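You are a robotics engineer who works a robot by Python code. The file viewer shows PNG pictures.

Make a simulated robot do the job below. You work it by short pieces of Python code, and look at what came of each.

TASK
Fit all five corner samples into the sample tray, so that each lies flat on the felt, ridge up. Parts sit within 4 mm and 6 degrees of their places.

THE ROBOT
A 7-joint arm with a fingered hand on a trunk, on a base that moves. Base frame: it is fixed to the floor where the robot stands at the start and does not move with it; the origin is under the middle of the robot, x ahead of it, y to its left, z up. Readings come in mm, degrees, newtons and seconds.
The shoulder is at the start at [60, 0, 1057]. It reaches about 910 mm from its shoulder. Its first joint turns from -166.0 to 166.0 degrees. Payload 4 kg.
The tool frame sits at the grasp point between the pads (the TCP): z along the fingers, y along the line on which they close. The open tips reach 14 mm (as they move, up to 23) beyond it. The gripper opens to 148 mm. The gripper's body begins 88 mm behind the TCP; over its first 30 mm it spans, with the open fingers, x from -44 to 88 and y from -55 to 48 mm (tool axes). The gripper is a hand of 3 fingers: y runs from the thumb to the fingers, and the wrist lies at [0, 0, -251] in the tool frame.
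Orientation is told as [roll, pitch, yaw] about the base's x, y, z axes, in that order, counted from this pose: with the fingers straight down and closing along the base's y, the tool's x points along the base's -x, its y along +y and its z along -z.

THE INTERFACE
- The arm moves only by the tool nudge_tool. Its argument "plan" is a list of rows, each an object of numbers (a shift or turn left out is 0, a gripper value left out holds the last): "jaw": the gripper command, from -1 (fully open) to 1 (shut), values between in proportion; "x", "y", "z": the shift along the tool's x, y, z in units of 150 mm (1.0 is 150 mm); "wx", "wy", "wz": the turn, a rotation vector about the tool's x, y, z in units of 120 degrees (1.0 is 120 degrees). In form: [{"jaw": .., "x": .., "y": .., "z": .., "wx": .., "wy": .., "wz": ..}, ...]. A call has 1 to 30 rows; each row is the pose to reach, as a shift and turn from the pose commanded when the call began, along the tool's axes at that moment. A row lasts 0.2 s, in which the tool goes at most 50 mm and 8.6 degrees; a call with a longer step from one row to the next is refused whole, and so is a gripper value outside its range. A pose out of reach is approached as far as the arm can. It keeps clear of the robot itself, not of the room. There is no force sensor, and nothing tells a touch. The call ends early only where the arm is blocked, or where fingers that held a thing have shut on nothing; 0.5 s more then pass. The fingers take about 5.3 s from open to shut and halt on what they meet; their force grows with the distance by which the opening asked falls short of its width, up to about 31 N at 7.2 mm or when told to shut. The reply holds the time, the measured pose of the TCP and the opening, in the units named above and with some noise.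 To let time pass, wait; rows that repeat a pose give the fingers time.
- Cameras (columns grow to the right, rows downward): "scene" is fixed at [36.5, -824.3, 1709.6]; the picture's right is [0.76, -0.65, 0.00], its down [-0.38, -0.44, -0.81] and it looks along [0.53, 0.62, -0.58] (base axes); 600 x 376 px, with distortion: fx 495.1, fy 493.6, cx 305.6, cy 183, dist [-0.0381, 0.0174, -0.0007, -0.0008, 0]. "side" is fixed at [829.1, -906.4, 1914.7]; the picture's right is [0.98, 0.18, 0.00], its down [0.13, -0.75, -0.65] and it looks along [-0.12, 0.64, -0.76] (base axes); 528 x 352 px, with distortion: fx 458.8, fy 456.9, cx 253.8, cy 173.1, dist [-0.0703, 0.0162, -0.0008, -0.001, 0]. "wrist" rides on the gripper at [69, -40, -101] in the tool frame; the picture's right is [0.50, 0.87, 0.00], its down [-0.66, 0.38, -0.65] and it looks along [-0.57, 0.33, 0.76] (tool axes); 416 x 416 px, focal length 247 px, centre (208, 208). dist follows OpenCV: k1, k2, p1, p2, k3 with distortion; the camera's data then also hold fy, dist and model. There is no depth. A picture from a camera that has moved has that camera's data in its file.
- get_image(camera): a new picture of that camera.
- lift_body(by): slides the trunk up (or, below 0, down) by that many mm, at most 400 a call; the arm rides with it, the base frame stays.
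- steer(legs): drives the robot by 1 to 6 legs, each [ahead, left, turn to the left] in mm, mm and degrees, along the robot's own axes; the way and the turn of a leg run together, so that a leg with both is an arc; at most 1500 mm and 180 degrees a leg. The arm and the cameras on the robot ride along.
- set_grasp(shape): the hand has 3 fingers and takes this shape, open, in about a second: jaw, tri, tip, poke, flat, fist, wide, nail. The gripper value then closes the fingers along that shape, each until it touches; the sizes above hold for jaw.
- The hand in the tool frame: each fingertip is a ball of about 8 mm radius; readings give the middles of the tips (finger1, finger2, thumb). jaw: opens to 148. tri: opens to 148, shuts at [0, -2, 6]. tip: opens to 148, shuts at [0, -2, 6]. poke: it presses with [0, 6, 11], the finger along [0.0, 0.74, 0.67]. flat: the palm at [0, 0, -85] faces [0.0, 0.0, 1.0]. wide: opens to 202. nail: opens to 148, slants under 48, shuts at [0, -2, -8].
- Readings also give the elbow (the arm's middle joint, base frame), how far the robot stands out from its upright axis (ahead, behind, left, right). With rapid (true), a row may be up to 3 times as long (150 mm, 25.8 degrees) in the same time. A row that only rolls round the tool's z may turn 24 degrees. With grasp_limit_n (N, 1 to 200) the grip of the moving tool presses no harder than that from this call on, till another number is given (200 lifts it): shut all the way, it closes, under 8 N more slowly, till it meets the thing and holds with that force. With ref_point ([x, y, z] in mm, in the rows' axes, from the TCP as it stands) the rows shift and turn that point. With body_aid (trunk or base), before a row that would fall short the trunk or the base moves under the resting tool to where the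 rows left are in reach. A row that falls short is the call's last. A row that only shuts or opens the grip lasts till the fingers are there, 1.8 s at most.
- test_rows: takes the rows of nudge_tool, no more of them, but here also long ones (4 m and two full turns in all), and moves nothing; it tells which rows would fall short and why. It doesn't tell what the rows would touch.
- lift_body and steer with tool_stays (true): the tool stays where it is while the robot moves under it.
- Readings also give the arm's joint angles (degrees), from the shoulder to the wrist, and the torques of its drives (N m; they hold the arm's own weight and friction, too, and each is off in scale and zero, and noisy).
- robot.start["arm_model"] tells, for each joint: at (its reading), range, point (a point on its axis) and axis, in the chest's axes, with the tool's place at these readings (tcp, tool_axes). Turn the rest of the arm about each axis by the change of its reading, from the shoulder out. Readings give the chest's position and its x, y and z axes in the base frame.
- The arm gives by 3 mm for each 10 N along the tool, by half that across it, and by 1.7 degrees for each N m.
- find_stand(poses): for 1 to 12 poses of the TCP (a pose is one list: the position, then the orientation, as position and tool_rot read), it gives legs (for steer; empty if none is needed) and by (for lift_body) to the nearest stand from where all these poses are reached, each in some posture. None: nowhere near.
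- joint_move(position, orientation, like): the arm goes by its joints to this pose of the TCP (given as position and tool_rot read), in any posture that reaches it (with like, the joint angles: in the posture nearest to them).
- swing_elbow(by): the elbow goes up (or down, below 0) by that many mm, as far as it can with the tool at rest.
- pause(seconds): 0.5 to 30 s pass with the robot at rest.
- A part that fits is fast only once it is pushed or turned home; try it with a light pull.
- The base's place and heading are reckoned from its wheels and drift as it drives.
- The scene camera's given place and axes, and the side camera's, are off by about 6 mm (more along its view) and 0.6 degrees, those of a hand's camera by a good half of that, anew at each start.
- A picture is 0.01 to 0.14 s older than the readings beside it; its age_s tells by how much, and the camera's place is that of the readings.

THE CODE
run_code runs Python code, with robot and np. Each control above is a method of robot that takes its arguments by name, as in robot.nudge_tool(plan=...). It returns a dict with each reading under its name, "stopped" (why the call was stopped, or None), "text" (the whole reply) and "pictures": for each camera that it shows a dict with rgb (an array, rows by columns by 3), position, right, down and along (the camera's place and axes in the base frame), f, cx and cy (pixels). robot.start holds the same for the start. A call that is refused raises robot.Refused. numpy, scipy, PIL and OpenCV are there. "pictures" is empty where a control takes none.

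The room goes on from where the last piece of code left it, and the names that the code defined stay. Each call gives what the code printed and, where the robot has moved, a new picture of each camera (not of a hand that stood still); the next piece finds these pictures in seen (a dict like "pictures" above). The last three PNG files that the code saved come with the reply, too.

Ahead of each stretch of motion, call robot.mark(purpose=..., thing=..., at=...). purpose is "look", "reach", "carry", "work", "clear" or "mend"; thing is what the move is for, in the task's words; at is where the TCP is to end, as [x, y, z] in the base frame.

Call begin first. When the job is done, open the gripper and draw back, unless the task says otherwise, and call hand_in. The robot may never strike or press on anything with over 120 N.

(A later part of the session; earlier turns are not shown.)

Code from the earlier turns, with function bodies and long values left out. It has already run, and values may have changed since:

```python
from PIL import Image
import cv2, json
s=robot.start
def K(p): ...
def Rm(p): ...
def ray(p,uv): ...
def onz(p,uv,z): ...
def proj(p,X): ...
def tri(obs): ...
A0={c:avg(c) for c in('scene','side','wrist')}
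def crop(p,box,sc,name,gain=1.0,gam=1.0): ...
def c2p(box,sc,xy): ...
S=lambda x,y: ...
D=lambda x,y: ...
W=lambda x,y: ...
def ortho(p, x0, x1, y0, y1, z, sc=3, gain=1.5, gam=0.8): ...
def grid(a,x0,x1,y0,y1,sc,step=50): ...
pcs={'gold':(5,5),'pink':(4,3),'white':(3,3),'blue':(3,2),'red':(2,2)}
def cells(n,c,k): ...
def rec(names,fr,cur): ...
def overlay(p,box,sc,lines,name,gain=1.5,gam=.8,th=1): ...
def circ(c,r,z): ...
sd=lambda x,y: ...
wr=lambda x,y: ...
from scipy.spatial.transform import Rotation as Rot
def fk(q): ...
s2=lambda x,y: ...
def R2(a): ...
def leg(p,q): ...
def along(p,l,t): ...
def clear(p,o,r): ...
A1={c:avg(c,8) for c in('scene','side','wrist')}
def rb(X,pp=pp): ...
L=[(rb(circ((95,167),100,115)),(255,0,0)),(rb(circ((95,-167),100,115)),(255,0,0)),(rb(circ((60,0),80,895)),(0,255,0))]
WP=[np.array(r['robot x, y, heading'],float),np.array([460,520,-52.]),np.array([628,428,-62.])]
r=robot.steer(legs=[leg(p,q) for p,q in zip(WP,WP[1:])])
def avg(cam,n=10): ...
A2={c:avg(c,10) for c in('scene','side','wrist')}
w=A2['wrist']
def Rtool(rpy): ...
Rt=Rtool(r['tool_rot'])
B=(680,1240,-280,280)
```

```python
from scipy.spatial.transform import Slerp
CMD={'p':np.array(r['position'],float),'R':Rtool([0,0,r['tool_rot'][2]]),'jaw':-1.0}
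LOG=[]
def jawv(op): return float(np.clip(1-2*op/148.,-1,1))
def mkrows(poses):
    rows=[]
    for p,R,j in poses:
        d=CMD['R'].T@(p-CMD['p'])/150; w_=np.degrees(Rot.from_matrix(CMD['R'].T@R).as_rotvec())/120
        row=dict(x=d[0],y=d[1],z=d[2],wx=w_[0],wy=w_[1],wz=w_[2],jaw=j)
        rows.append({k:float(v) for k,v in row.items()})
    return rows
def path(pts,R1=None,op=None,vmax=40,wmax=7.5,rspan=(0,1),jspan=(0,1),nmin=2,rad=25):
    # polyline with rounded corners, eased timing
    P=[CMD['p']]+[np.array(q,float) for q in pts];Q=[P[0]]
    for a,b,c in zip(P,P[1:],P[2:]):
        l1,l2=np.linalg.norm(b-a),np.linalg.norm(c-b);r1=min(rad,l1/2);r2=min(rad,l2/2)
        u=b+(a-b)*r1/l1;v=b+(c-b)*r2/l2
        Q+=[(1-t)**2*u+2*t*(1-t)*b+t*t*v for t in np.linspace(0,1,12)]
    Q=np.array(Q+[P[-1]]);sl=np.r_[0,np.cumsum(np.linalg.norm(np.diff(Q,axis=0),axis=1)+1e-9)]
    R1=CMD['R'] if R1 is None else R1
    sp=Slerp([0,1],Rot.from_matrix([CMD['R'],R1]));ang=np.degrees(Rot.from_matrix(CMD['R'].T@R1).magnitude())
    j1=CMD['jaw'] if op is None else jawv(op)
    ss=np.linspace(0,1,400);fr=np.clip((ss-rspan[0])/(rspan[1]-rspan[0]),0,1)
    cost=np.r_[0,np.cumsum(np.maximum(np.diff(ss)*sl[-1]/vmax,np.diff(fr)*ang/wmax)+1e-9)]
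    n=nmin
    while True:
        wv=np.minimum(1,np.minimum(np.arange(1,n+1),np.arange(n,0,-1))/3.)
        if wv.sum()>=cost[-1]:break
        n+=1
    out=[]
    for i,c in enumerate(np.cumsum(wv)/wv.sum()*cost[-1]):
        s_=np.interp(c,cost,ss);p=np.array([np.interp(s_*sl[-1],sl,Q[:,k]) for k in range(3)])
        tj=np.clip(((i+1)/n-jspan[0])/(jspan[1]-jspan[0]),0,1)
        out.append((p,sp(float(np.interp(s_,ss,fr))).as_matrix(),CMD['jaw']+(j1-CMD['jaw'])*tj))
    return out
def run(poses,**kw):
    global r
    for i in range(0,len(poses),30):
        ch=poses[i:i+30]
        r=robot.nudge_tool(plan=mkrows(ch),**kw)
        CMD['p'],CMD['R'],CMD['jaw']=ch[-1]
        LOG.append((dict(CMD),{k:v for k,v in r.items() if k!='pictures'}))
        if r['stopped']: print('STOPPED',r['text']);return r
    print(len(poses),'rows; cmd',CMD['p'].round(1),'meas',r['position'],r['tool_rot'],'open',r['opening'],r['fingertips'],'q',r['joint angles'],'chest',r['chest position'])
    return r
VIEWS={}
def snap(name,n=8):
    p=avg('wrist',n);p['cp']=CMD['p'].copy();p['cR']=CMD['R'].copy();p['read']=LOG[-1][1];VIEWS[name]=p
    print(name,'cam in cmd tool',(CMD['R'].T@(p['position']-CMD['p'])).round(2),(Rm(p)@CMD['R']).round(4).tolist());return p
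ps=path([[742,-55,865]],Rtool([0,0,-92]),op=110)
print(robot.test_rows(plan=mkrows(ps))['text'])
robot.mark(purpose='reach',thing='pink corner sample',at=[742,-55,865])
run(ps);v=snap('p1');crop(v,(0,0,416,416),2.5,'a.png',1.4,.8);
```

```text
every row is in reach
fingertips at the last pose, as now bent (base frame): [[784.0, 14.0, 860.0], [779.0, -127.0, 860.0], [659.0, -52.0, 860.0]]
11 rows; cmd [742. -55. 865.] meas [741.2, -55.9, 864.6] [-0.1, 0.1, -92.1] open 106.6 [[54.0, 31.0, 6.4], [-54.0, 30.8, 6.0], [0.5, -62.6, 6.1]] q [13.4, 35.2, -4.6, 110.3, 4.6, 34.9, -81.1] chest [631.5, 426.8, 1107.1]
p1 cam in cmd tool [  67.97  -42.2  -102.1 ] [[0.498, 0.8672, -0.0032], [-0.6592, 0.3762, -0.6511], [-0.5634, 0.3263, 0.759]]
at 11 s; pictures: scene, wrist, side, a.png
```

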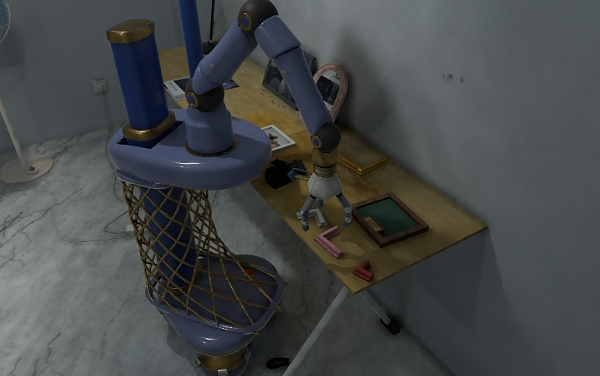

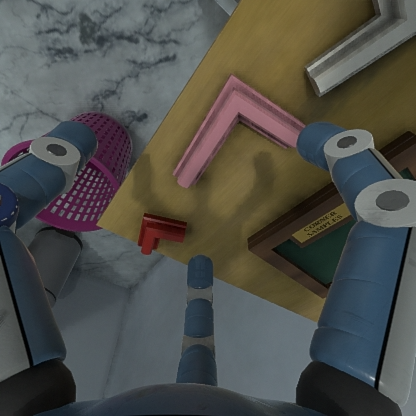

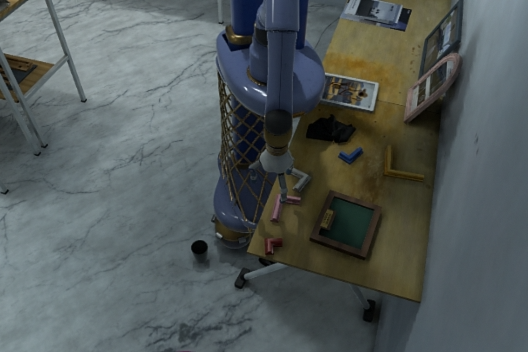

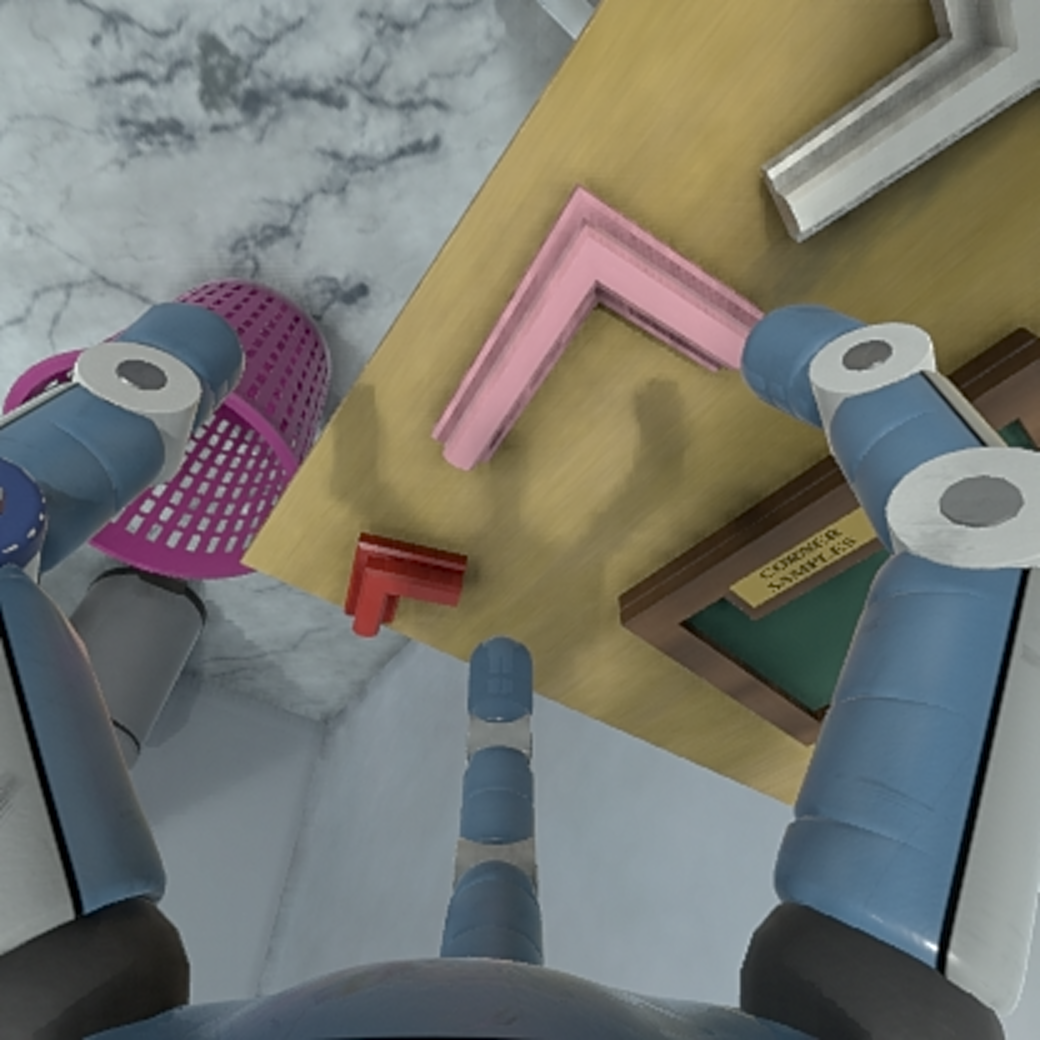

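```python
v=snap('p1',20)
crop(v,(165,65,315,195),7,'a.png',1.4,.9)
crop(v,(295,0,416,110),9,'b.png',1.3,.9)
crop(v,(130,205,195,262),16,'c.png',2,.7);
```

```text
p1 cam in cmd tool [  67.97  -42.2  -102.1 ] [[0.498, 0.8672, -0.0032], [-0.6592, 0.3762, -0.6511], [-0.5634, 0.3263, 0.759]]
at 11 s; pictures: a.png, b.png, c.png
```

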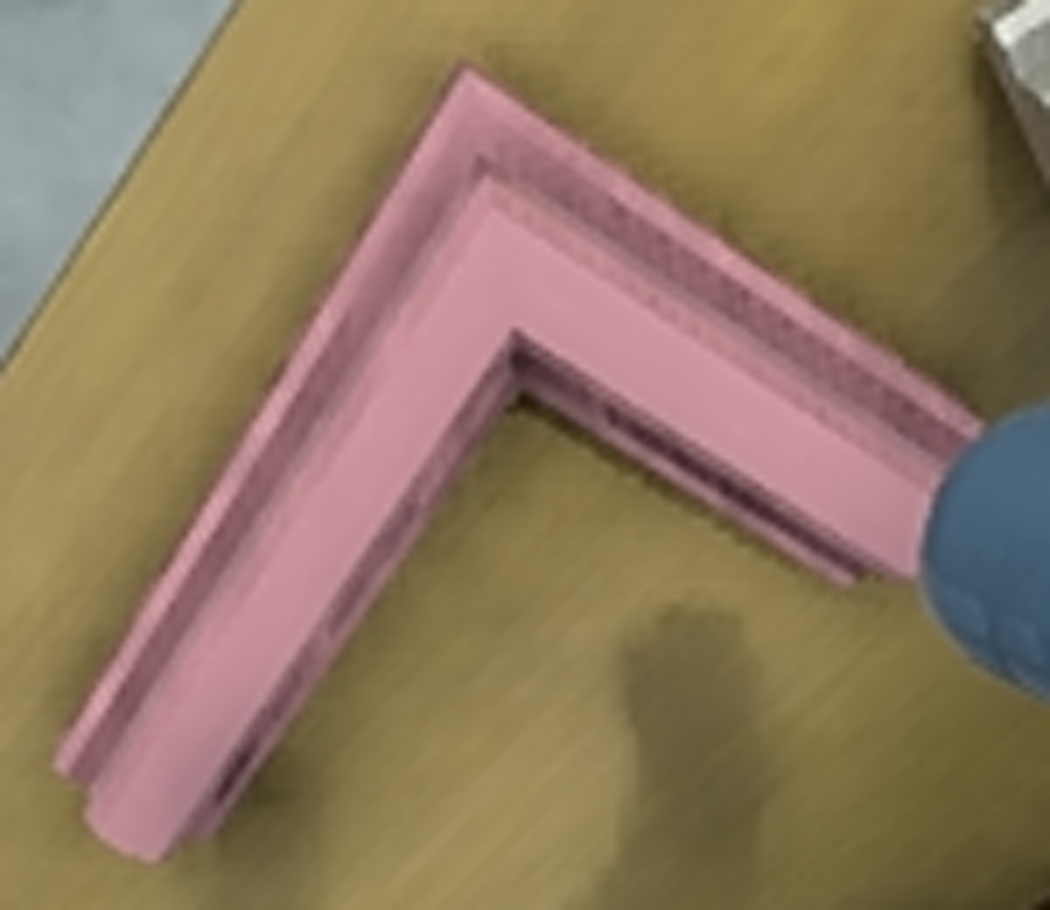

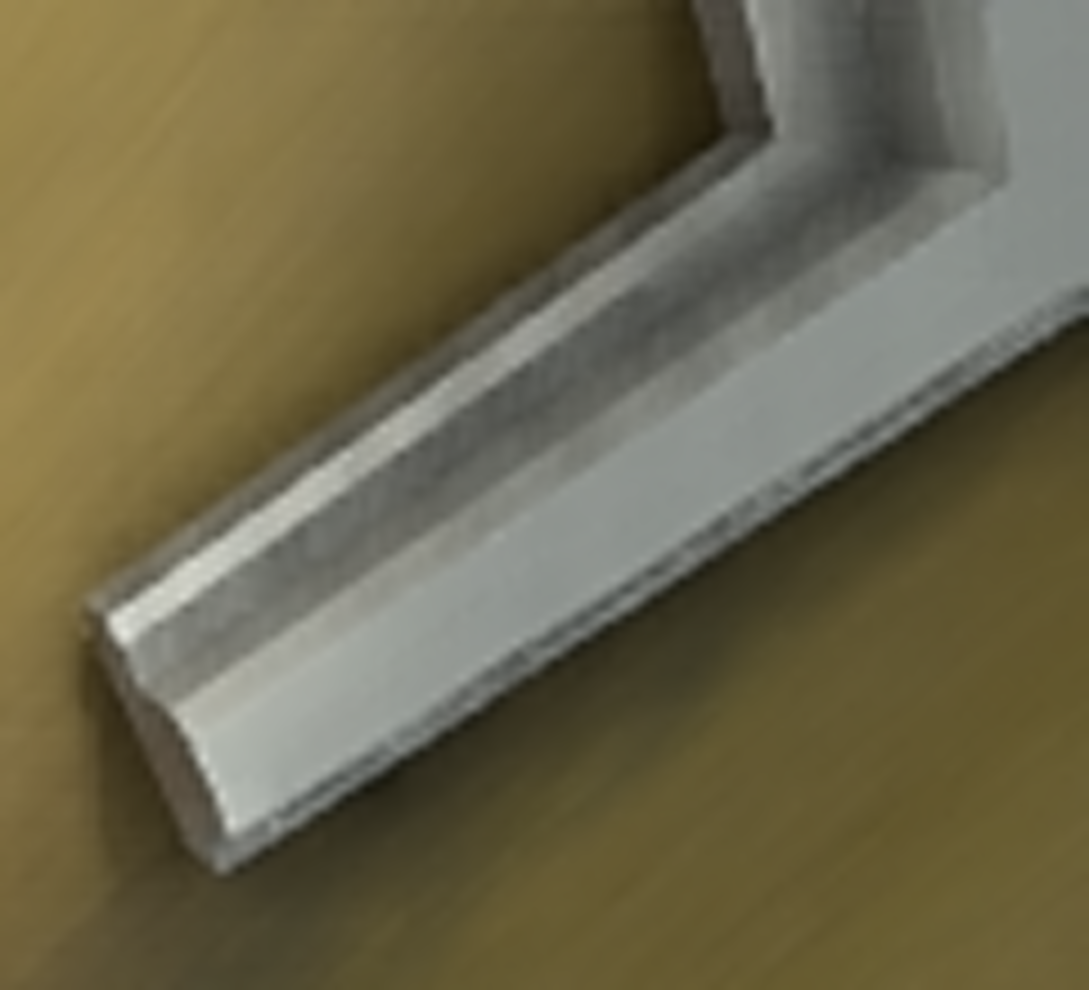

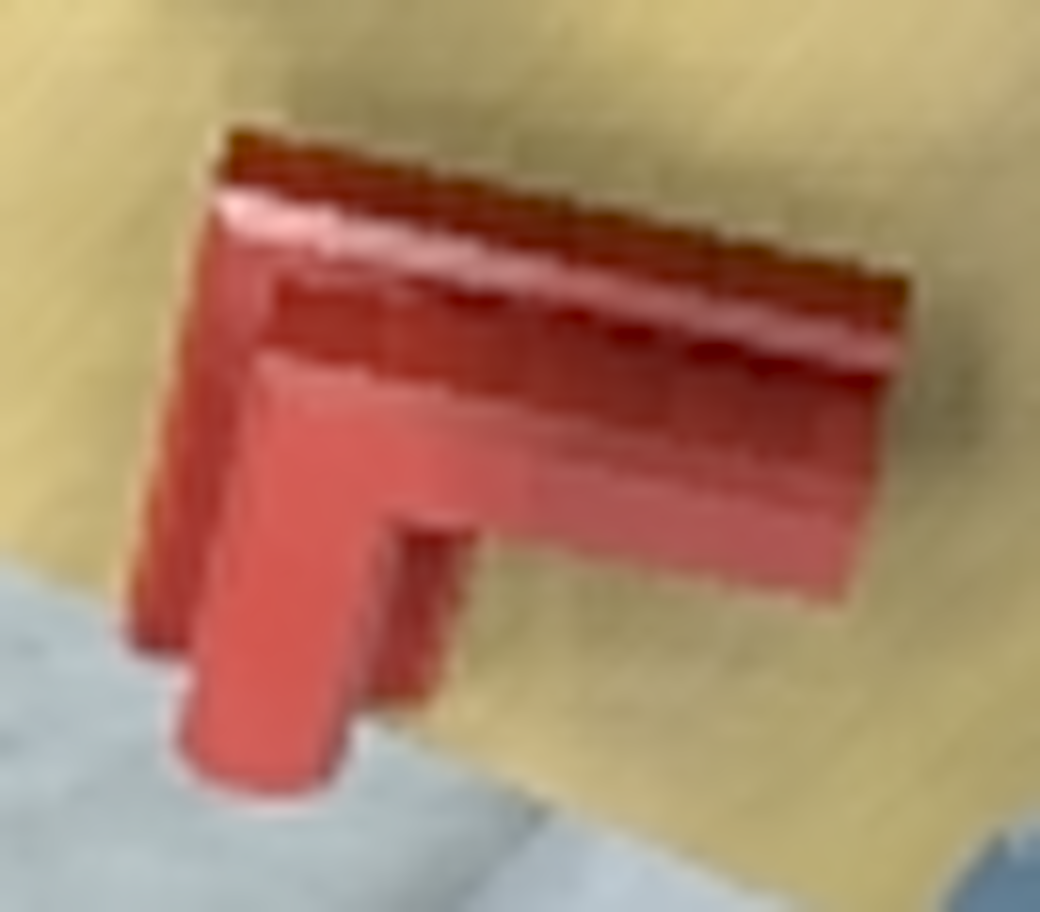

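```python
RC0=np.array([[0.5,0.8660,0],[-0.6560,0.3787,-0.6529],[-0.5654,0.3264,0.7575]]);U,_,Vt=np.linalg.svd(RC0);RC0=U@Vt
PC0=np.array([69.,-40,-101.5])
def toolcam(p,e=np.zeros(6)):
    q=dict(p);R=Rot.from_rotvec(np.radians(e[3:6])).as_matrix()@RC0;q['position']=PC0+e[:3];q['right'],q['down'],q['along']=R;q['cx']=q['cy']=207.5;return q
def sph(p,c,rad=8):
    c=np.array(c,float);d=c-p['position'];D_=np.linalg.norm(d);d/=D_;u=np.cross(d,[0,0,1.]);u/=np.linalg.norm(u);w_=np.cross(d,u)
    t=np.linspace(0,2*np.pi,49)[:,None];return c-d*rad**2/D_+rad*np.sqrt(1-(rad/D_)**2)*(np.cos(t)*u+np.sin(t)*w_)
def tips(op):
    rho=(op+16)/2;return [[rho*.866,rho*.5,6],[-rho*.866,rho*.5,6],[0,-rho,6]]
out=[]
for p,op in((A2['wrist'],148.1),(VIEWS['p1'],108.8)):
    q=toolcam(p);L=[(sph(q,c),(255,0,0)) for c in tips(op)];row=[]
    for c in [tips(op)[i] for i in(2,1,0)]:
        u=proj(q,c)[0].round().astype(int);x0=int(np.clip(u[0]-40,0,336));box=(x0,u[1]-30,x0+80,u[1]+50);print(box)
        row.append(overlay(q,box,5,L,None))
    out.append(np.hstack(row))
Image.fromarray(np.vstack(out)).save('a.png')
```

```text
(3, np.int64(83), 83, np.int64(163))
(168, np.int64(247), 248, np.int64(327))
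(332, np.int64(83), 412, np.int64(163))
(50, np.int64(105), 130, np.int64(185))
(168, np.int64(231), 248, np.int64(311))
(286, np.int64(105), 366, np.int64(185))
at 11 s; pictures: a.png
```

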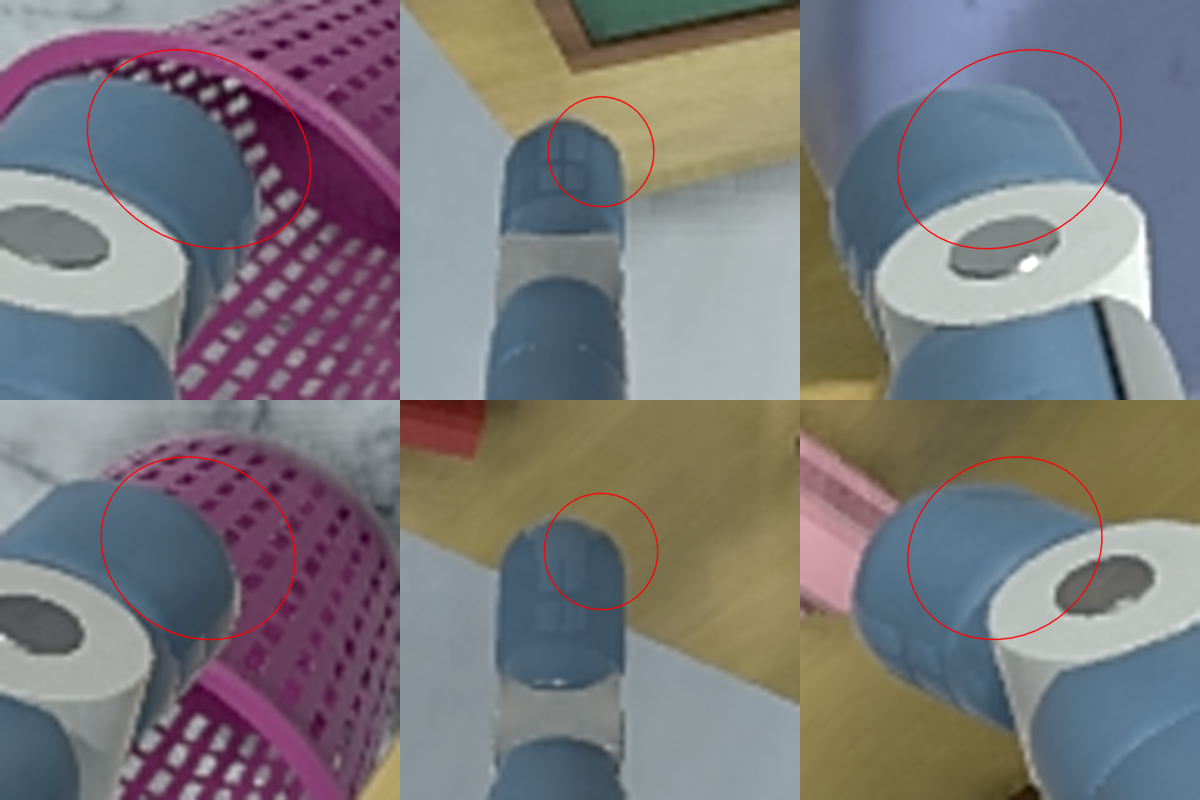

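```python
from scipy.optimize import least_squares
from scipy.ndimage import map_coordinates, gaussian_filter
w=A2['wrist'];w['cp']=np.array([575.0,88.3,1137.1]);w['cR']=Rtool([0,0,-62.1]);w['read']={'position':[575.0,88.3,1137.1],'tool_rot':[0,-.1,-62.1],'fingertips':[[70.8,41.4,5.6],[-71.5,41.2,5.5],[0,-81.9,6.]]};VIEWS['s']=w
PAR={'cam':np.array([2.,5,1,0,0,0]),'zt':np.array([757.]),
 'prof':np.array([11.5,5.5,6.5,16,20,25.]), # half foot, foot h, half ridge, side h, top h, pitch
 'tray':np.array([917.,-6,-103.5]),  # inner near-left corner, angle of u
 'tdim':np.array([153.,128,20,17,10,51,127,26]), # W,H,rim w,rim top,felt,label u0,u1,v1
 'pink':np.array([745.,-28,-91.5]),'red':np.array([735.,-191,-80]),'white':np.array([820.,62,154]),'blue':np.array([953.,166,55]),'gold':np.array([1083.,133,-2])}
PRI={'cam':(np.zeros(6),np.array([4,4,4,.4,.4,.4])),'prof':(PAR['prof'].copy(),np.array([1,1.5,1.5,3,3,1]))}
def rv(a): return Rot.from_rotvec(np.radians(a)).as_matrix()
def toolpose(n,P):
    v=VIEWS[n];e=P.get('v_'+n,np.zeros(6));return v['cp']+e[:3],rv(e[3:])@v['cR']
def cam(n,P=None):
    P=P or PAR;p,R=toolpose(n,P);v=VIEWS[n];q={'f':v['f'],'cx':207.5,'cy':207.5,'f32':v['f32']}
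    q['position']=p+R@(PC0+P['cam'][:3]);q['right'],q['down'],q['along']=rv(P['cam'][3:])@RC0@R.T;return q
def Rz(a): M=np.eye(3);M[:2,:2]=R2(a);return M
def piece_local(name,P):
    a,h1,b,h3,h5,pt=P['prof'];n,m=pcs[name];k=h5-h3
    pr=[(a,0),(a,h1),(b,h1+1.5),(b,h3),(b*.8,h3+k*.6),(b*.4,h3+k*.92),(0,h5)];pr=pr+[(-x,z) for x,z in pr[-2::-1]]
    V=np.array([[(n-1)*pt+a,x,z] for x,z in pr]+[[x,x,z] for x,z in pr]+[[x,(m-1)*pt+a,z] for x,z in pr]);return V
NP=13
PE=[(i,i+NP) for i in range(2*NP)]+[(o+i,o+(i+1)%NP) for o in(0,NP,2*NP) for i in range(NP)]
PF=[(o+i,o+(i+1)%NP,o+NP+(i+1)%NP,o+NP+i) for o in(0,NP) for i in range(NP)]+[(o+i,o+i+1,o+NP-2-i,o+NP-1-i) for o in(0,2*NP) for i in range(6)]
def tray_local(P):
    W_,H,m,zr,zf,u0,u1,v1=P['tdim']
    inn=[(0,0),(u0,0),(u0,v1),(u1,v1),(u1,0),(W_,0),(W_,H),(0,H)];out=[(-m,-m),(W_+m,-m),(W_+m,H+m),(-m,H+m)]
    return np.array([(*q,zr) for q in inn]+[(*q,zf) for q in inn]+[(*q,zr) for q in out]+[(*q,0) for q in out],float)
TE=[(o+i,o+(i+1)%8) for o in(0,8) for i in range(8)]+[(o+i,o+(i+1)%4) for o in(16,20) for i in range(4)]
TF=[(i,(i+1)%8,8+(i+1)%8,8+i) for i in range(8)]+[(16+i,16+(i+1)%4,20+(i+1)%4,20+i) for i in range(4)]+[(16,17,5,0),(17,18,6,5),(18,19,7,6),(19,16,0,7),(1,2,3,4)]
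def trayT(P,key='tray'): t=P[key];return np.r_[t[:2],P['zt'][0]],Rz(t[2])
def objT(o,n,P):
    x=P[o]
    if o.startswith('tray'): return trayT(P,o)
    if '_h' in o:   # in hand: pose in upright tool frame
        p,R=toolpose(n,P);Ru=R@np.diag([-1.,1,-1]);return p+Ru@x[:3],Ru@rv([x[3],x[4],0])@Rz(x[5])
    if '_t' in o:   # in tray
        p,R=trayT(P,VIEWS[n].get('tk','tray'));return p+R@np.r_[x[:2],P['tdim'][4]],R@Rz(x[2])
    return np.r_[x[:2],P['zt'][0]],Rz(x[2])
def verts(o,n,P):
    p,R=objT(o,n,P);V=tray_local(P) if o.startswith('tray') else piece_local(o.split('_')[0],P);return V@R.T+p
def tris(o,n,P):
    V=verts(o,n,P);F=np.array(TF if o.startswith('tray') else PF);return np.concatenate([V[F[:,[0,1,2]]],V[F[:,[0,2,3]]]])
def hit(o,D_,T):
    e1=T[:,1]-T[:,0];e2=T[:,2]-T[:,0];s_=o-T[:,0];nn=np.cross(e1,e2);q=np.cross(s_,e1);u_=np.cross(e2,s_)
    det=-(D_@nn.T);det[np.abs(det)<1e-9]=1e-9
    u=(D_@u_.T)/det;v=(D_@q.T)/det;t=(e2*q).sum(1)[None]/det
    t[(u<0)|(v<0)|(u+v>1)|(t<1)]=np.inf;return t.min(1)
def rays(c,uv):
    d=np.c_[(uv[:,0]-c['cx'])/c['f'],(uv[:,1]-c['cy'])/c['f'],np.ones(len(uv))]@Rm(c);return d/np.linalg.norm(d,axis=1)[:,None]
def fmask(n):
    v=VIEWS[n];q=toolcam(v,PAR['cam']);m=np.zeros((416,416),np.uint8);m[378:]=1
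    for i,t in enumerate(v['read']['fingertips']):
        t=np.array(t);d=np.array([[.866,.5,0],[-.866,.5,0],[0,-1,0]][i]);rho=t@d
        ch=[(rho,t[2],9),(rho+min(12,(82-rho)*.2),-14,12.5),(min(72,40+rho*.45),-45,14),(38,-88,13)]
        for a,b in zip(ch,ch[1:]):
            uv=np.vstack([proj(q,sph(q,d*x[0]+[0,0,x[1]],x[2])) for x in(a,b)]);cv2.fillConvexPoly(m,cv2.convexHull(np.int32(uv.round())),1)
    for poly in v.get('mask',[]): cv2.fillPoly(m,[np.int32(poly)],1)
    return m
def match(n,rng=3):
    v=VIEWS[n];c=cam(n);m=fmask(n);img=255*(v['f32']/255)**.7;res=[]
    allT={o:tris(o,n,PAR) for o in v['objs']+v.get('occ',[])};AT=np.concatenate(list(allT.values()))
    for o in v['objs']:
        V=verts(o,n,PAR);ist=o.startswith('tray');S_=[]
        for i,j in (TE if ist else PE):
            if min((V[[i,j]]-c['position'])@c['along'])<25: continue
            a,b=proj(c,V[[i,j]]);l=np.linalg.norm(b-a)
            if l<2.5: continue
            k=max(1,min(40,int(l/3)));nn=np.array([a[1]-b[1],b[0]-a[0]])/l
            S_+=[(i,j,t,*nn) for t in (np.arange(k)+.5)/k]
        if not S_: continue
        S_=np.array(S_);I=S_[:,0].astype(int);J=S_[:,1].astype(int);t=S_[:,2:3];N=S_[:,3:5]
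        X=V[I]*(1-t)+V[J]*t;uv=proj(c,X);ok=(uv>4).all(1)&(uv<411).all(1)
        ui=np.clip(uv.round().astype(int),0,415);ok&=m[ui[:,1],ui[:,0]]==0
        dist=np.linalg.norm(X-c['position'],axis=1);ok&=hit(c['position'],rays(c,uv),AT)>dist-.4
        if not ist:
            h1=hit(c['position'],rays(c,uv+.15*N),allT[o]);h2=hit(c['position'],rays(c,uv-.15*N),allT[o]);ok&=np.isinf(h1)|np.isinf(h2)
        else:  # skip walls seen nearly edge-on
            low=((I>=8)&(I<16))|(I>=20);dz=np.where(I<16,PAR['tdim'][3]-PAR['tdim'][4],PAR['tdim'][3])*np.where(low,1,-1)
            X2=X+np.c_[0*dz,0*dz,dz];u2=proj(c,X2);vis2=hit(c['position'],rays(c,u2),allT[o])>np.linalg.norm(X2-c['position'],axis=1)-.4
            ok&=~(vis2&(np.abs(((u2-uv)*N).sum(1))<2.5))
        offs=np.arange(-rng-1,rng+1.01,.25)
        G=uv[:,None]+offs[None,:,None]*N[:,None];Tn=np.c_[-N[:,1],N[:,0]][:,None]
        pr=sum(np.stack([map_coordinates(img[...,ch],[(G+k*Tn)[...,1],(G+k*Tn)[...,0]],order=1,mode='nearest') for ch in range(3)],-1) for k in(-1,-.5,0,.5,1))/5
        g=pr[:,5:]-pr[:,:-5];go=(offs[5:]+offs[:-5])/2;lum=g.mean(-1);g=np.sqrt(lum**2+2*((g-lum[...,None])**2).sum(-1))
        k=np.argmax(g*np.exp(-.5*(go/rng)**2),1);ar=np.arange(len(k))
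        for _ in range(3):
            k=np.clip(k,1,len(go)-2);k=k+np.argmax(np.c_[g[ar,k-1],g[ar,k],g[ar,k+1]],1)-1
        ok&=(k>0)&(k<len(go)-1);k=np.clip(k,1,len(go)-2);ok&=g[ar,k]>6
        off=go[k]+.25*np.clip(.5*(g[ar,k-1]-g[ar,k+1])/(g[ar,k-1]-2*g[ar,k]+g[ar,k+1]-1e-9),-1,1)
        if ok.any(): res.append((o,I[ok],J[ok],t[ok],N[ok],(uv+off[:,None]*N)[ok]))
    return res
def show(n,box=(0,0,416,416),sc=2.5,name='a.png',mask=True,objs=None,wire=False,gain=1.4):
    c=cam(n);a=np.ascontiguousarray(crop(c,box,sc,None,gain,.8));T=lambda uv:(uv-np.array(box[:2])+.5)*sc-.5
    if wire:
        L=[]
        for o in objs or VIEWS[n]['objs']:
            V=verts(o,n,PAR);L+=[(V[list(e)],(0,255,255)) for e in (TE if o.startswith('tray') else [e for e in PE if abs(e[0]-e[1])!=NP or e[0]%NP in(0,12,6)])]
        a=overlay(c,box,sc,L,None,gain,.8)
    else:
      for o,I,J,t,N,U in match(n,2):
        V=verts(o,n,PAR)
        for q,u in zip(T(proj(c,V[I]*(1-t)+V[J]*t)),T(U)):
            cv2.circle(a,tuple(int(x) for x in np.round(u*8)),8,(255,0,0),-1,cv2.LINE_AA,3);cv2.circle(a,tuple(int(x) for x in np.round(q*8)),8,(0,255,255),-1,cv2.LINE_AA,3)
    if mask:
        for ct in cv2.findContours(fmask(n),cv2.RETR_LIST,cv2.CHAIN_APPROX_NONE)[0]: cv2.polylines(a,[np.int32(T(ct[:,0]))],True,(255,255,0),1)
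    if name: Image.fromarray(a).save(name)
    return a
# camera from the fingertips
TIPS=[]
def addtip(c,box,sc,org,pts): TIPS.extend((np.array(c,float),np.array(c2p(box,sc,(x-org[0],y-org[1])))) for x,y in pts)
t1=tips(148.1);t2=tips(108.8)
addtip(t1[2],(3,83),5,(0,0),[(130,78),(190,98),(230,135),(252,185)]);addtip(t1[1],(168,247),5,(400,0),[(520,138),(563,118),(605,137)]);addtip(t1[0],(332,83),5,(800,0),[(838,175),(880,115),(950,88),(1020,92)])
addtip(t2[2],(50,105),5,(0,400),[(130,480),(185,497),(222,540),(236,590)]);addtip(t2[1],(168,231),5,(400,400),[(517,540),(562,519),(607,540)]);addtip(t2[0],(286,105),5,(800,400),[(868,640),(854,590),(880,520),(950,487)])
def tipres(P):
    q=toolcam(VIEWS['s'],P['cam']);C=np.array([t[0] for t in TIPS])-q['position'];d=rays(q,np.array([t[1] for t in TIPS]))
    return np.linalg.norm(np.cross(C,d),axis=1)-P['tr'][0]
PAR['tr']=np.array([8.3]);PRI['tr']=(np.array([8.2]),np.array([.5]))
f=least_squares(lambda x:np.r_[tipres({'cam':x[:6],'tr':x[6:]})/.4,x[:6]/PRI['cam'][1],(x[6]-8.2)/.5],np.r_[np.zeros(6),8]);print(f.x.round(2),f.fun.round(1))
PAR['cam']=f.x[:6]
VIEWS['s']['objs']=['tray','pink','red','white','blue','gold'];VIEWS['p1']['objs']=['tray','pink','red','white']
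show('s',(110,120,380,300),4,'a.png',wire=True);show('p1',name='b.png',wire=True);
```

```text
[ 3.53  3.69  1.9  -0.36 -0.16  0.16  8.16] [-0.3  0.2  0.3  0.4  0.7  0.2  0.5  0.8  0.3 -0.9  0.3  0.5  0.5 -0.7
 -0.5 -0.8 -1.1 -0.2  0.1 -0.6  0.2  0.1  0.9  0.9  0.5 -0.9 -0.4  0.4
 -0.1]
at 11 s; pictures: a.png, b.png
```

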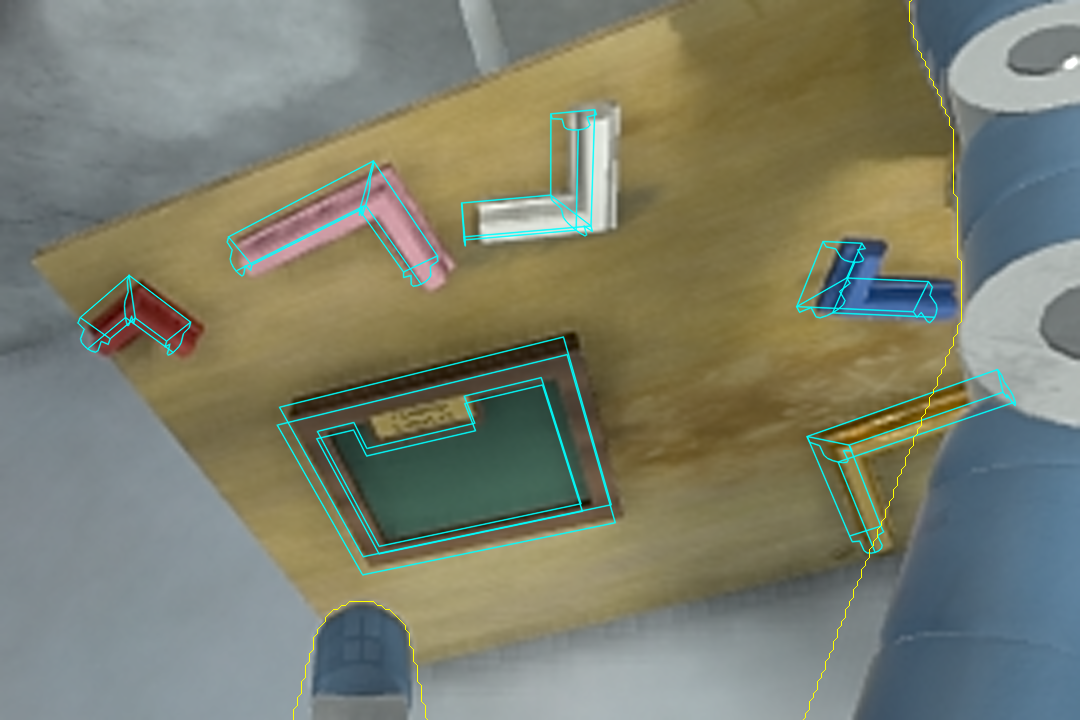

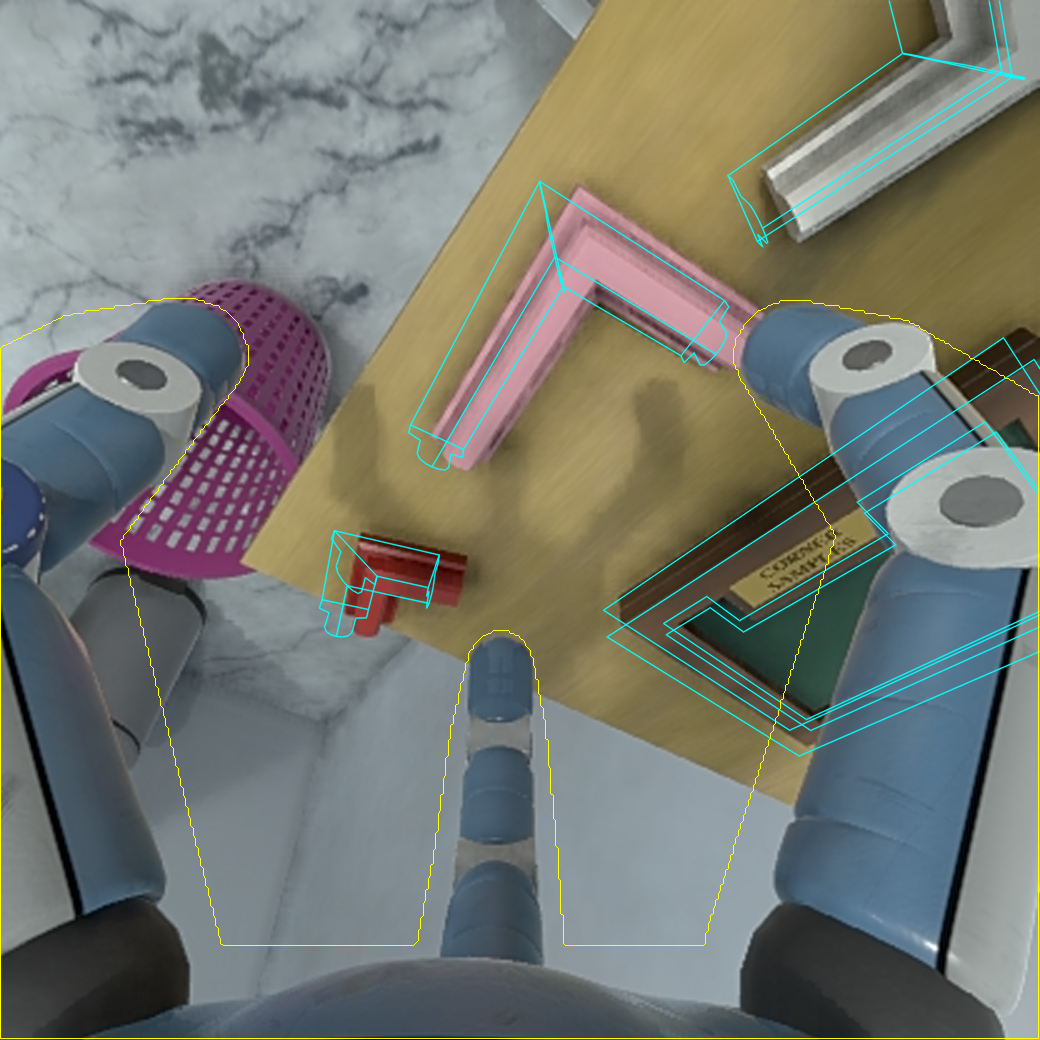

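```python
def fmask(n):
    v=VIEWS[n];q=toolcam(v,PAR['cam']);m=np.zeros((416,416),np.uint8);m[378:]=1
    for i,t in enumerate(v['read']['fingertips']):
        t=np.array(t);d=np.array([[.866,.5,0],[-.866,.5,0],[0,-1,0]][i]);rho=t@d
        ch=[(rho,t[2],9.2),(rho+min(12,(82-rho)*.2),-13,11),(min(71,45+rho*.42),-42,11.5),(42,-85,10)]
        for a,b in zip(ch,ch[1:]):
            uv=np.vstack([proj(q,sph(q,d*x[0]+[0,0,x[1]],x[2])) for x in(a,b)]);cv2.fillConvexPoly(m,cv2.convexHull(np.int32(uv.round())),1)
    for poly in v.get('mask',[]): cv2.fillPoly(m,[np.int32(poly)],1)
    return m
VS=np.array([.4,.4,.4,.08,.08,.08])
def fit(views,keys,pts=None,rngs=(3,2,1.5),verbose=True,vfree=True):
    keys=list(keys)
    if vfree:
        for n in views: PAR.setdefault('v_'+n,np.zeros(6));keys.append('v_'+n)
    sz=np.cumsum([0]+[len(PAR[k]) for k in keys])
    def un(x): P=dict(PAR);P.update({k:x[a:b] for k,a,b in zip(keys,sz,sz[1:])});return P
    for rng in ([0] if pts else rngs):
        M={} if pts else {n:match(n,rng) for n in views}
        def res(x,det=False):
            P=un(x);R_=[];D_={}
            for n,o,i,uv in pts or []: R_.append((proj(cam(n,P),verts(o,n,P)[i])[0]-uv)/.7)
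            for n in M:
                c=cam(n,P)
                for o,I,J,t,N,U in M[n]:
                    V=verts(o,n,P);e=((proj(c,V[I]*(1-t)+V[J]*t)-U)*N).sum(1);D_[n+':'+o]=(len(e),round(float(np.median(np.abs(e))),2))
                    s_=.2*rng;R_.append(np.sign(e)*s_*np.sqrt(np.log1p((e/s_)**2))/.5)
            if det: return D_
            for k in keys:
                if k in PRI: R_.append((P[k]-PRI[k][0])/PRI[k][1])
                elif k.startswith('v_'): R_.append(P[k]/VS)
            if 'cam' in keys: R_.append(tipres(P)/.4)
            return np.concatenate(R_)
        f=least_squares(res,np.concatenate([PAR[k] for k in keys]),max_nfev=15,x_scale='jac');PAR.update(un(f.x))
    sd=np.sqrt(np.diag(np.linalg.pinv(f.jac.T@f.jac)))
    if verbose:
        for k,a,b in zip(keys,sz,sz[1:]): print(k,PAR[k].round(2).tolist(),'' if k.startswith('v_') else '+-'+str(sd[a:b].round(2).tolist()))
        print(res(f.x,True) if not pts else np.abs(f.fun).max())
def PT(n,box,sc,d): return [(n,o,i,np.array(c2p(box,sc,xy))) for o in d for i,xy in d[o].items()]
pts=PT('p1',(0,0),2.5,{'pink':{25:(580,185),13:(598,304),6:(458,467),11:(432,436),27:(717,370)},'red':{25:(361,532),38:(467,555),6:(366,637)},'white':{13:(938,37),26:(761,167),37:(799,242)},'tray':{17:(622,626),21:(620,596),5:(679,624),6:(819,722),20:(1022,327),3:(755,619)}})
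pts+=PT('s',(110,120),4,{'tray':{20:(576,333),16:(578,349),19:(622,514),18:(373,565),17:(291,417),21:(293,402)},'pink':{25:(389,162),6:(247,272),32:(438,287)},'red':{25:(141,281)},'white':{25:(617,225),6:(600,116),32:(480,228)},'blue':{25:(817,310),32:(870,252)},'gold':{25:(826,435),6:(880,552)}})
PRI['tdim']=(PAR['tdim'].copy(),np.full(8,3.))
ALL=['cam','tr','zt','prof','tray','tdim','pink','red','white','blue','gold']
fit(['s','p1'],ALL,pts,verbose=False)
fit(['s','p1'],ALL,rngs=(2,1.5,1.5))
show('s',(110,120,380,300),4,'a.png');show('p1',name='b.png');show('p1',(165,65,315,195),7,'c.png',wire=True);
```

```text
cam [3.97, 3.82, 2.37, -0.17, -0.04, 0.24] +-[0.27, 0.33, 0.49, 0.09, 0.12, 0.1]
tr [8.22] +-[0.2]
zt [749.32] +-[1.08]
prof [12.04, 9.13, 6.23, 15.66, 20.1, 26.03] +-[0.1, 0.52, 0.42, 1.67, 0.85, 0.12]
tray [924.37, -0.5, -103.96] +-[1.0, 0.88, 0.15]
tdim [155.72, 129.38, 19.63, 18.25, 11.4, 51.0, 129.17, 26.11] +-[0.64, 0.74, 0.21, 0.21, 0.42, 3.0, 0.65, 0.34]
pink [757.28, -25.73, -92.58] +-[0.53, 0.55, 0.16]
red [747.27, -194.33, -79.11] +-[0.64, 1.08, 0.45]
white [829.87, 70.54, 155.23] +-[0.71, 0.58, 0.24]
blue [966.69, 175.34, 55.04] +-[1.41, 0.85, 0.75]
gold [1101.46, 141.41, -3.32] +-[1.87, 1.24, 0.63]
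v_s [0.17, -0.07, 0.07, -0.01, -0.06, 0.02] 
v_p1 [-0.17, 0.07, -0.07, 0.0, 0.04, -0.01] 
{'s:tray': (114, 0.09), 's:pink': (40, 0.74), 's:red': (18, 0.12), 's:white': (39, 0.3), 's:blue': (39, 0.09), 's:gold': (40, 0.27), 'p1:tray': (152, 0.06), 'p1:pink': (121, 0.15), 'p1:red': (43, 0.11), 'p1:white': (76, 0.2)}
at 11 s; pictures: a.png, b.png, c.png
```

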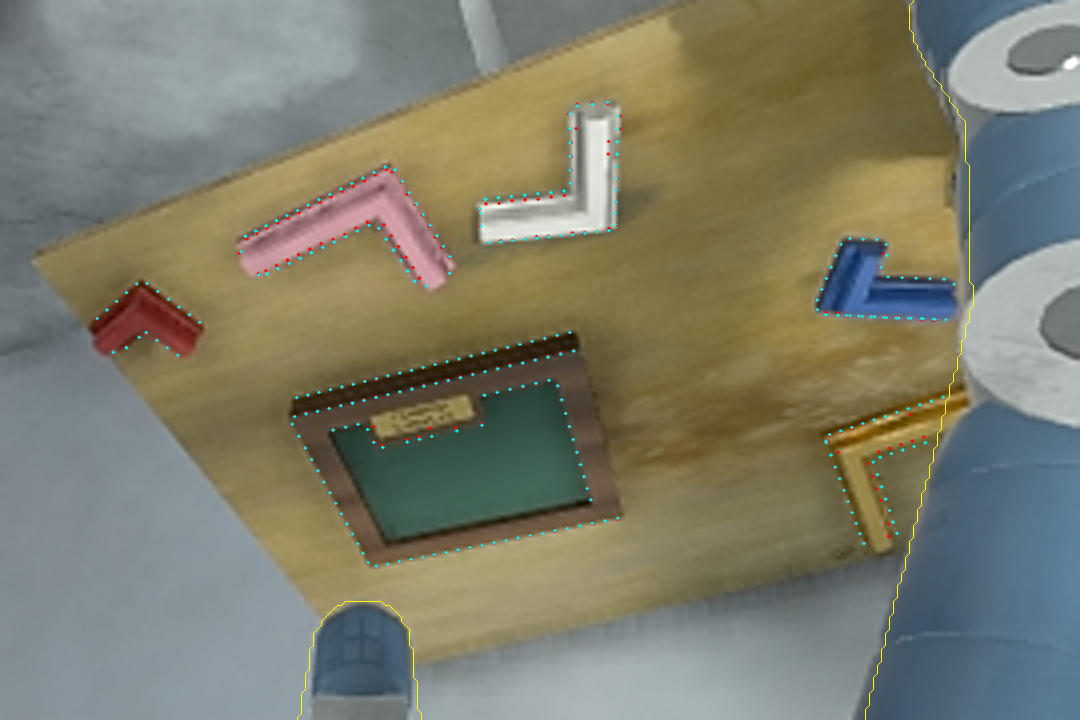

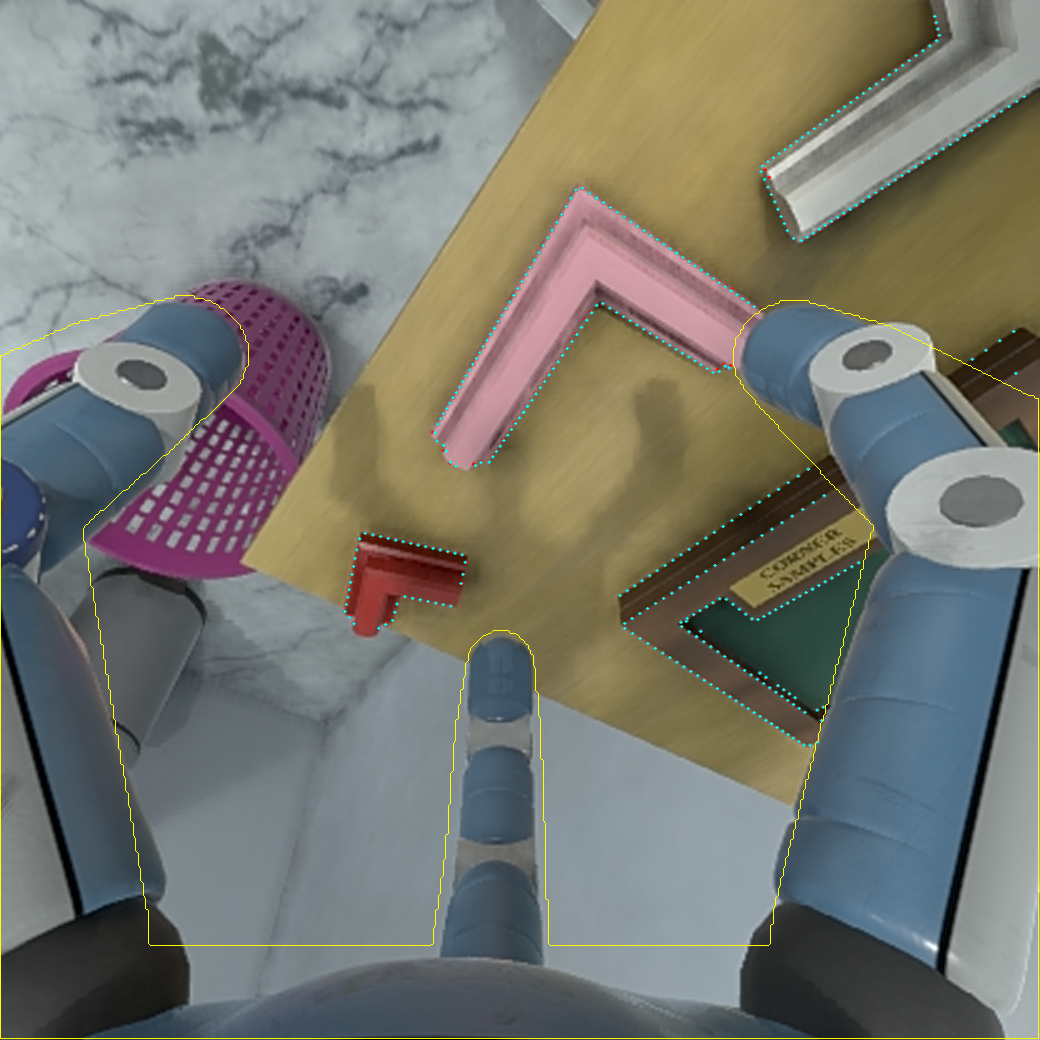

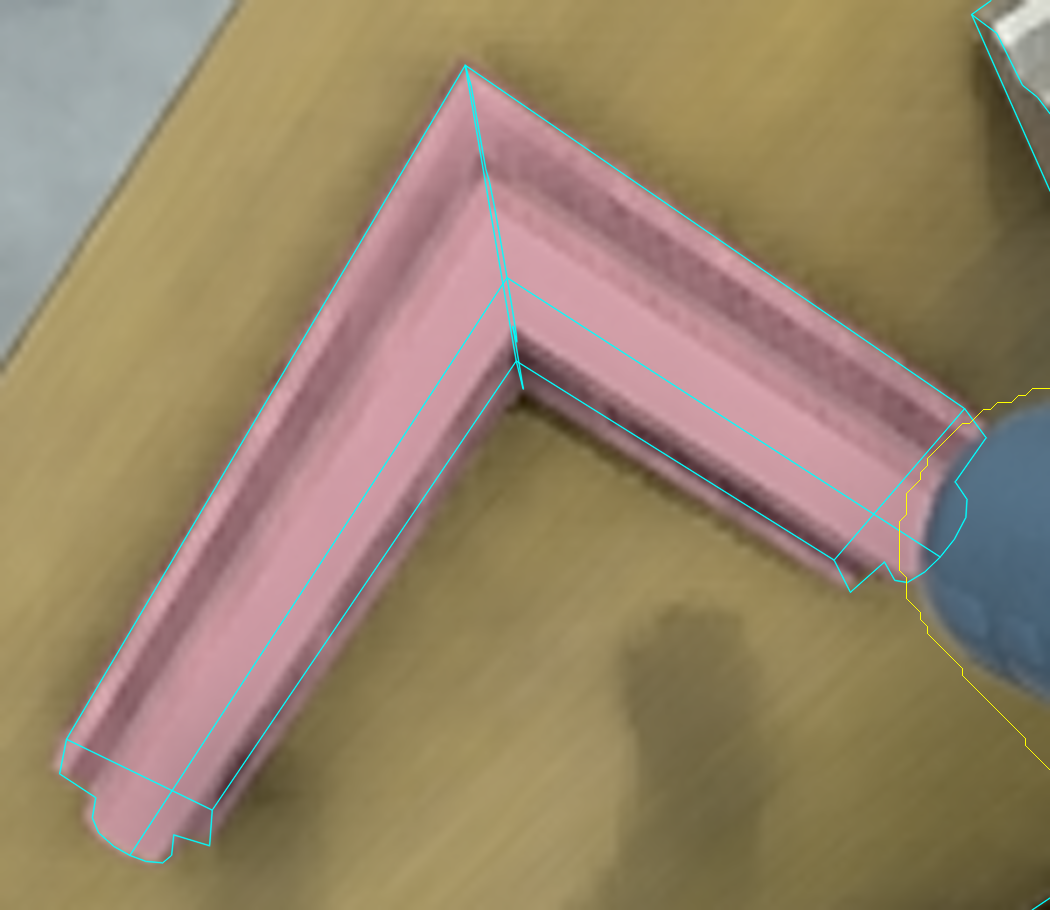

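```python
def grasp_pose(p,R,gx,gy,gyaw,h=16.5):
    # TCP at (gx,gy) of the piece frame, ball centres h over its underside, tool yaw = piece yaw+gyaw
    return p+R@np.array([gx,gy,h+6]),R@Rtool([0,0,gyaw])
gp,gR=grasp_pose(*objT('pink',None,PAR),39,4.75,90)
print(gp,Rot.from_matrix(gR@np.diag([-1.,1,-1])).as_euler('xyz',degrees=True))
gp,gR=grasp_pose(*objT('pink',None,PAR),39,4.75,0)
print(gp,Rot.from_matrix(gR@np.diag([-1.,1,-1])).as_euler('xyz',degrees=True))
robot.mark(purpose='reach',thing='pink corner sample',at=gp.round(1).tolist())
run(path([gp+[0,0,22]],gR,op=44,nmin=10));v=snap('p2',16);v['objs']=['pink','red','tray','white']
show('p2',wire=True);
```

```text
[760.27245329 -64.89960882 771.81811182] [ 0.          0.         -2.57639052]
[760.27245329 -64.89960882 771.81811182] [  0.           0.         -92.57639052]
10 rows; cmd [760.3 -64.9 793.8] meas [758.6, -64.5, 793.5] [-0.1, 0.3, -92.5] open 42.4 [[21.9, 12.8, 4.8], [-22.0, 13.4, 5.1], [-0.5, -27.4, 5.9]] q [12.4, 46.2, -3.4, 106.2, 5.2, 28.0, -79.0] chest [631.5, 426.8, 1107.1]
p2 cam in cmd tool [  68.83  -43.11 -102.38] [[0.5025, 0.8646, -0.0008], [-0.6573, 0.3815, -0.65], [-0.5617, 0.3271, 0.7599]]
at 13 s; pictures: scene, wrist, side, a.png
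```

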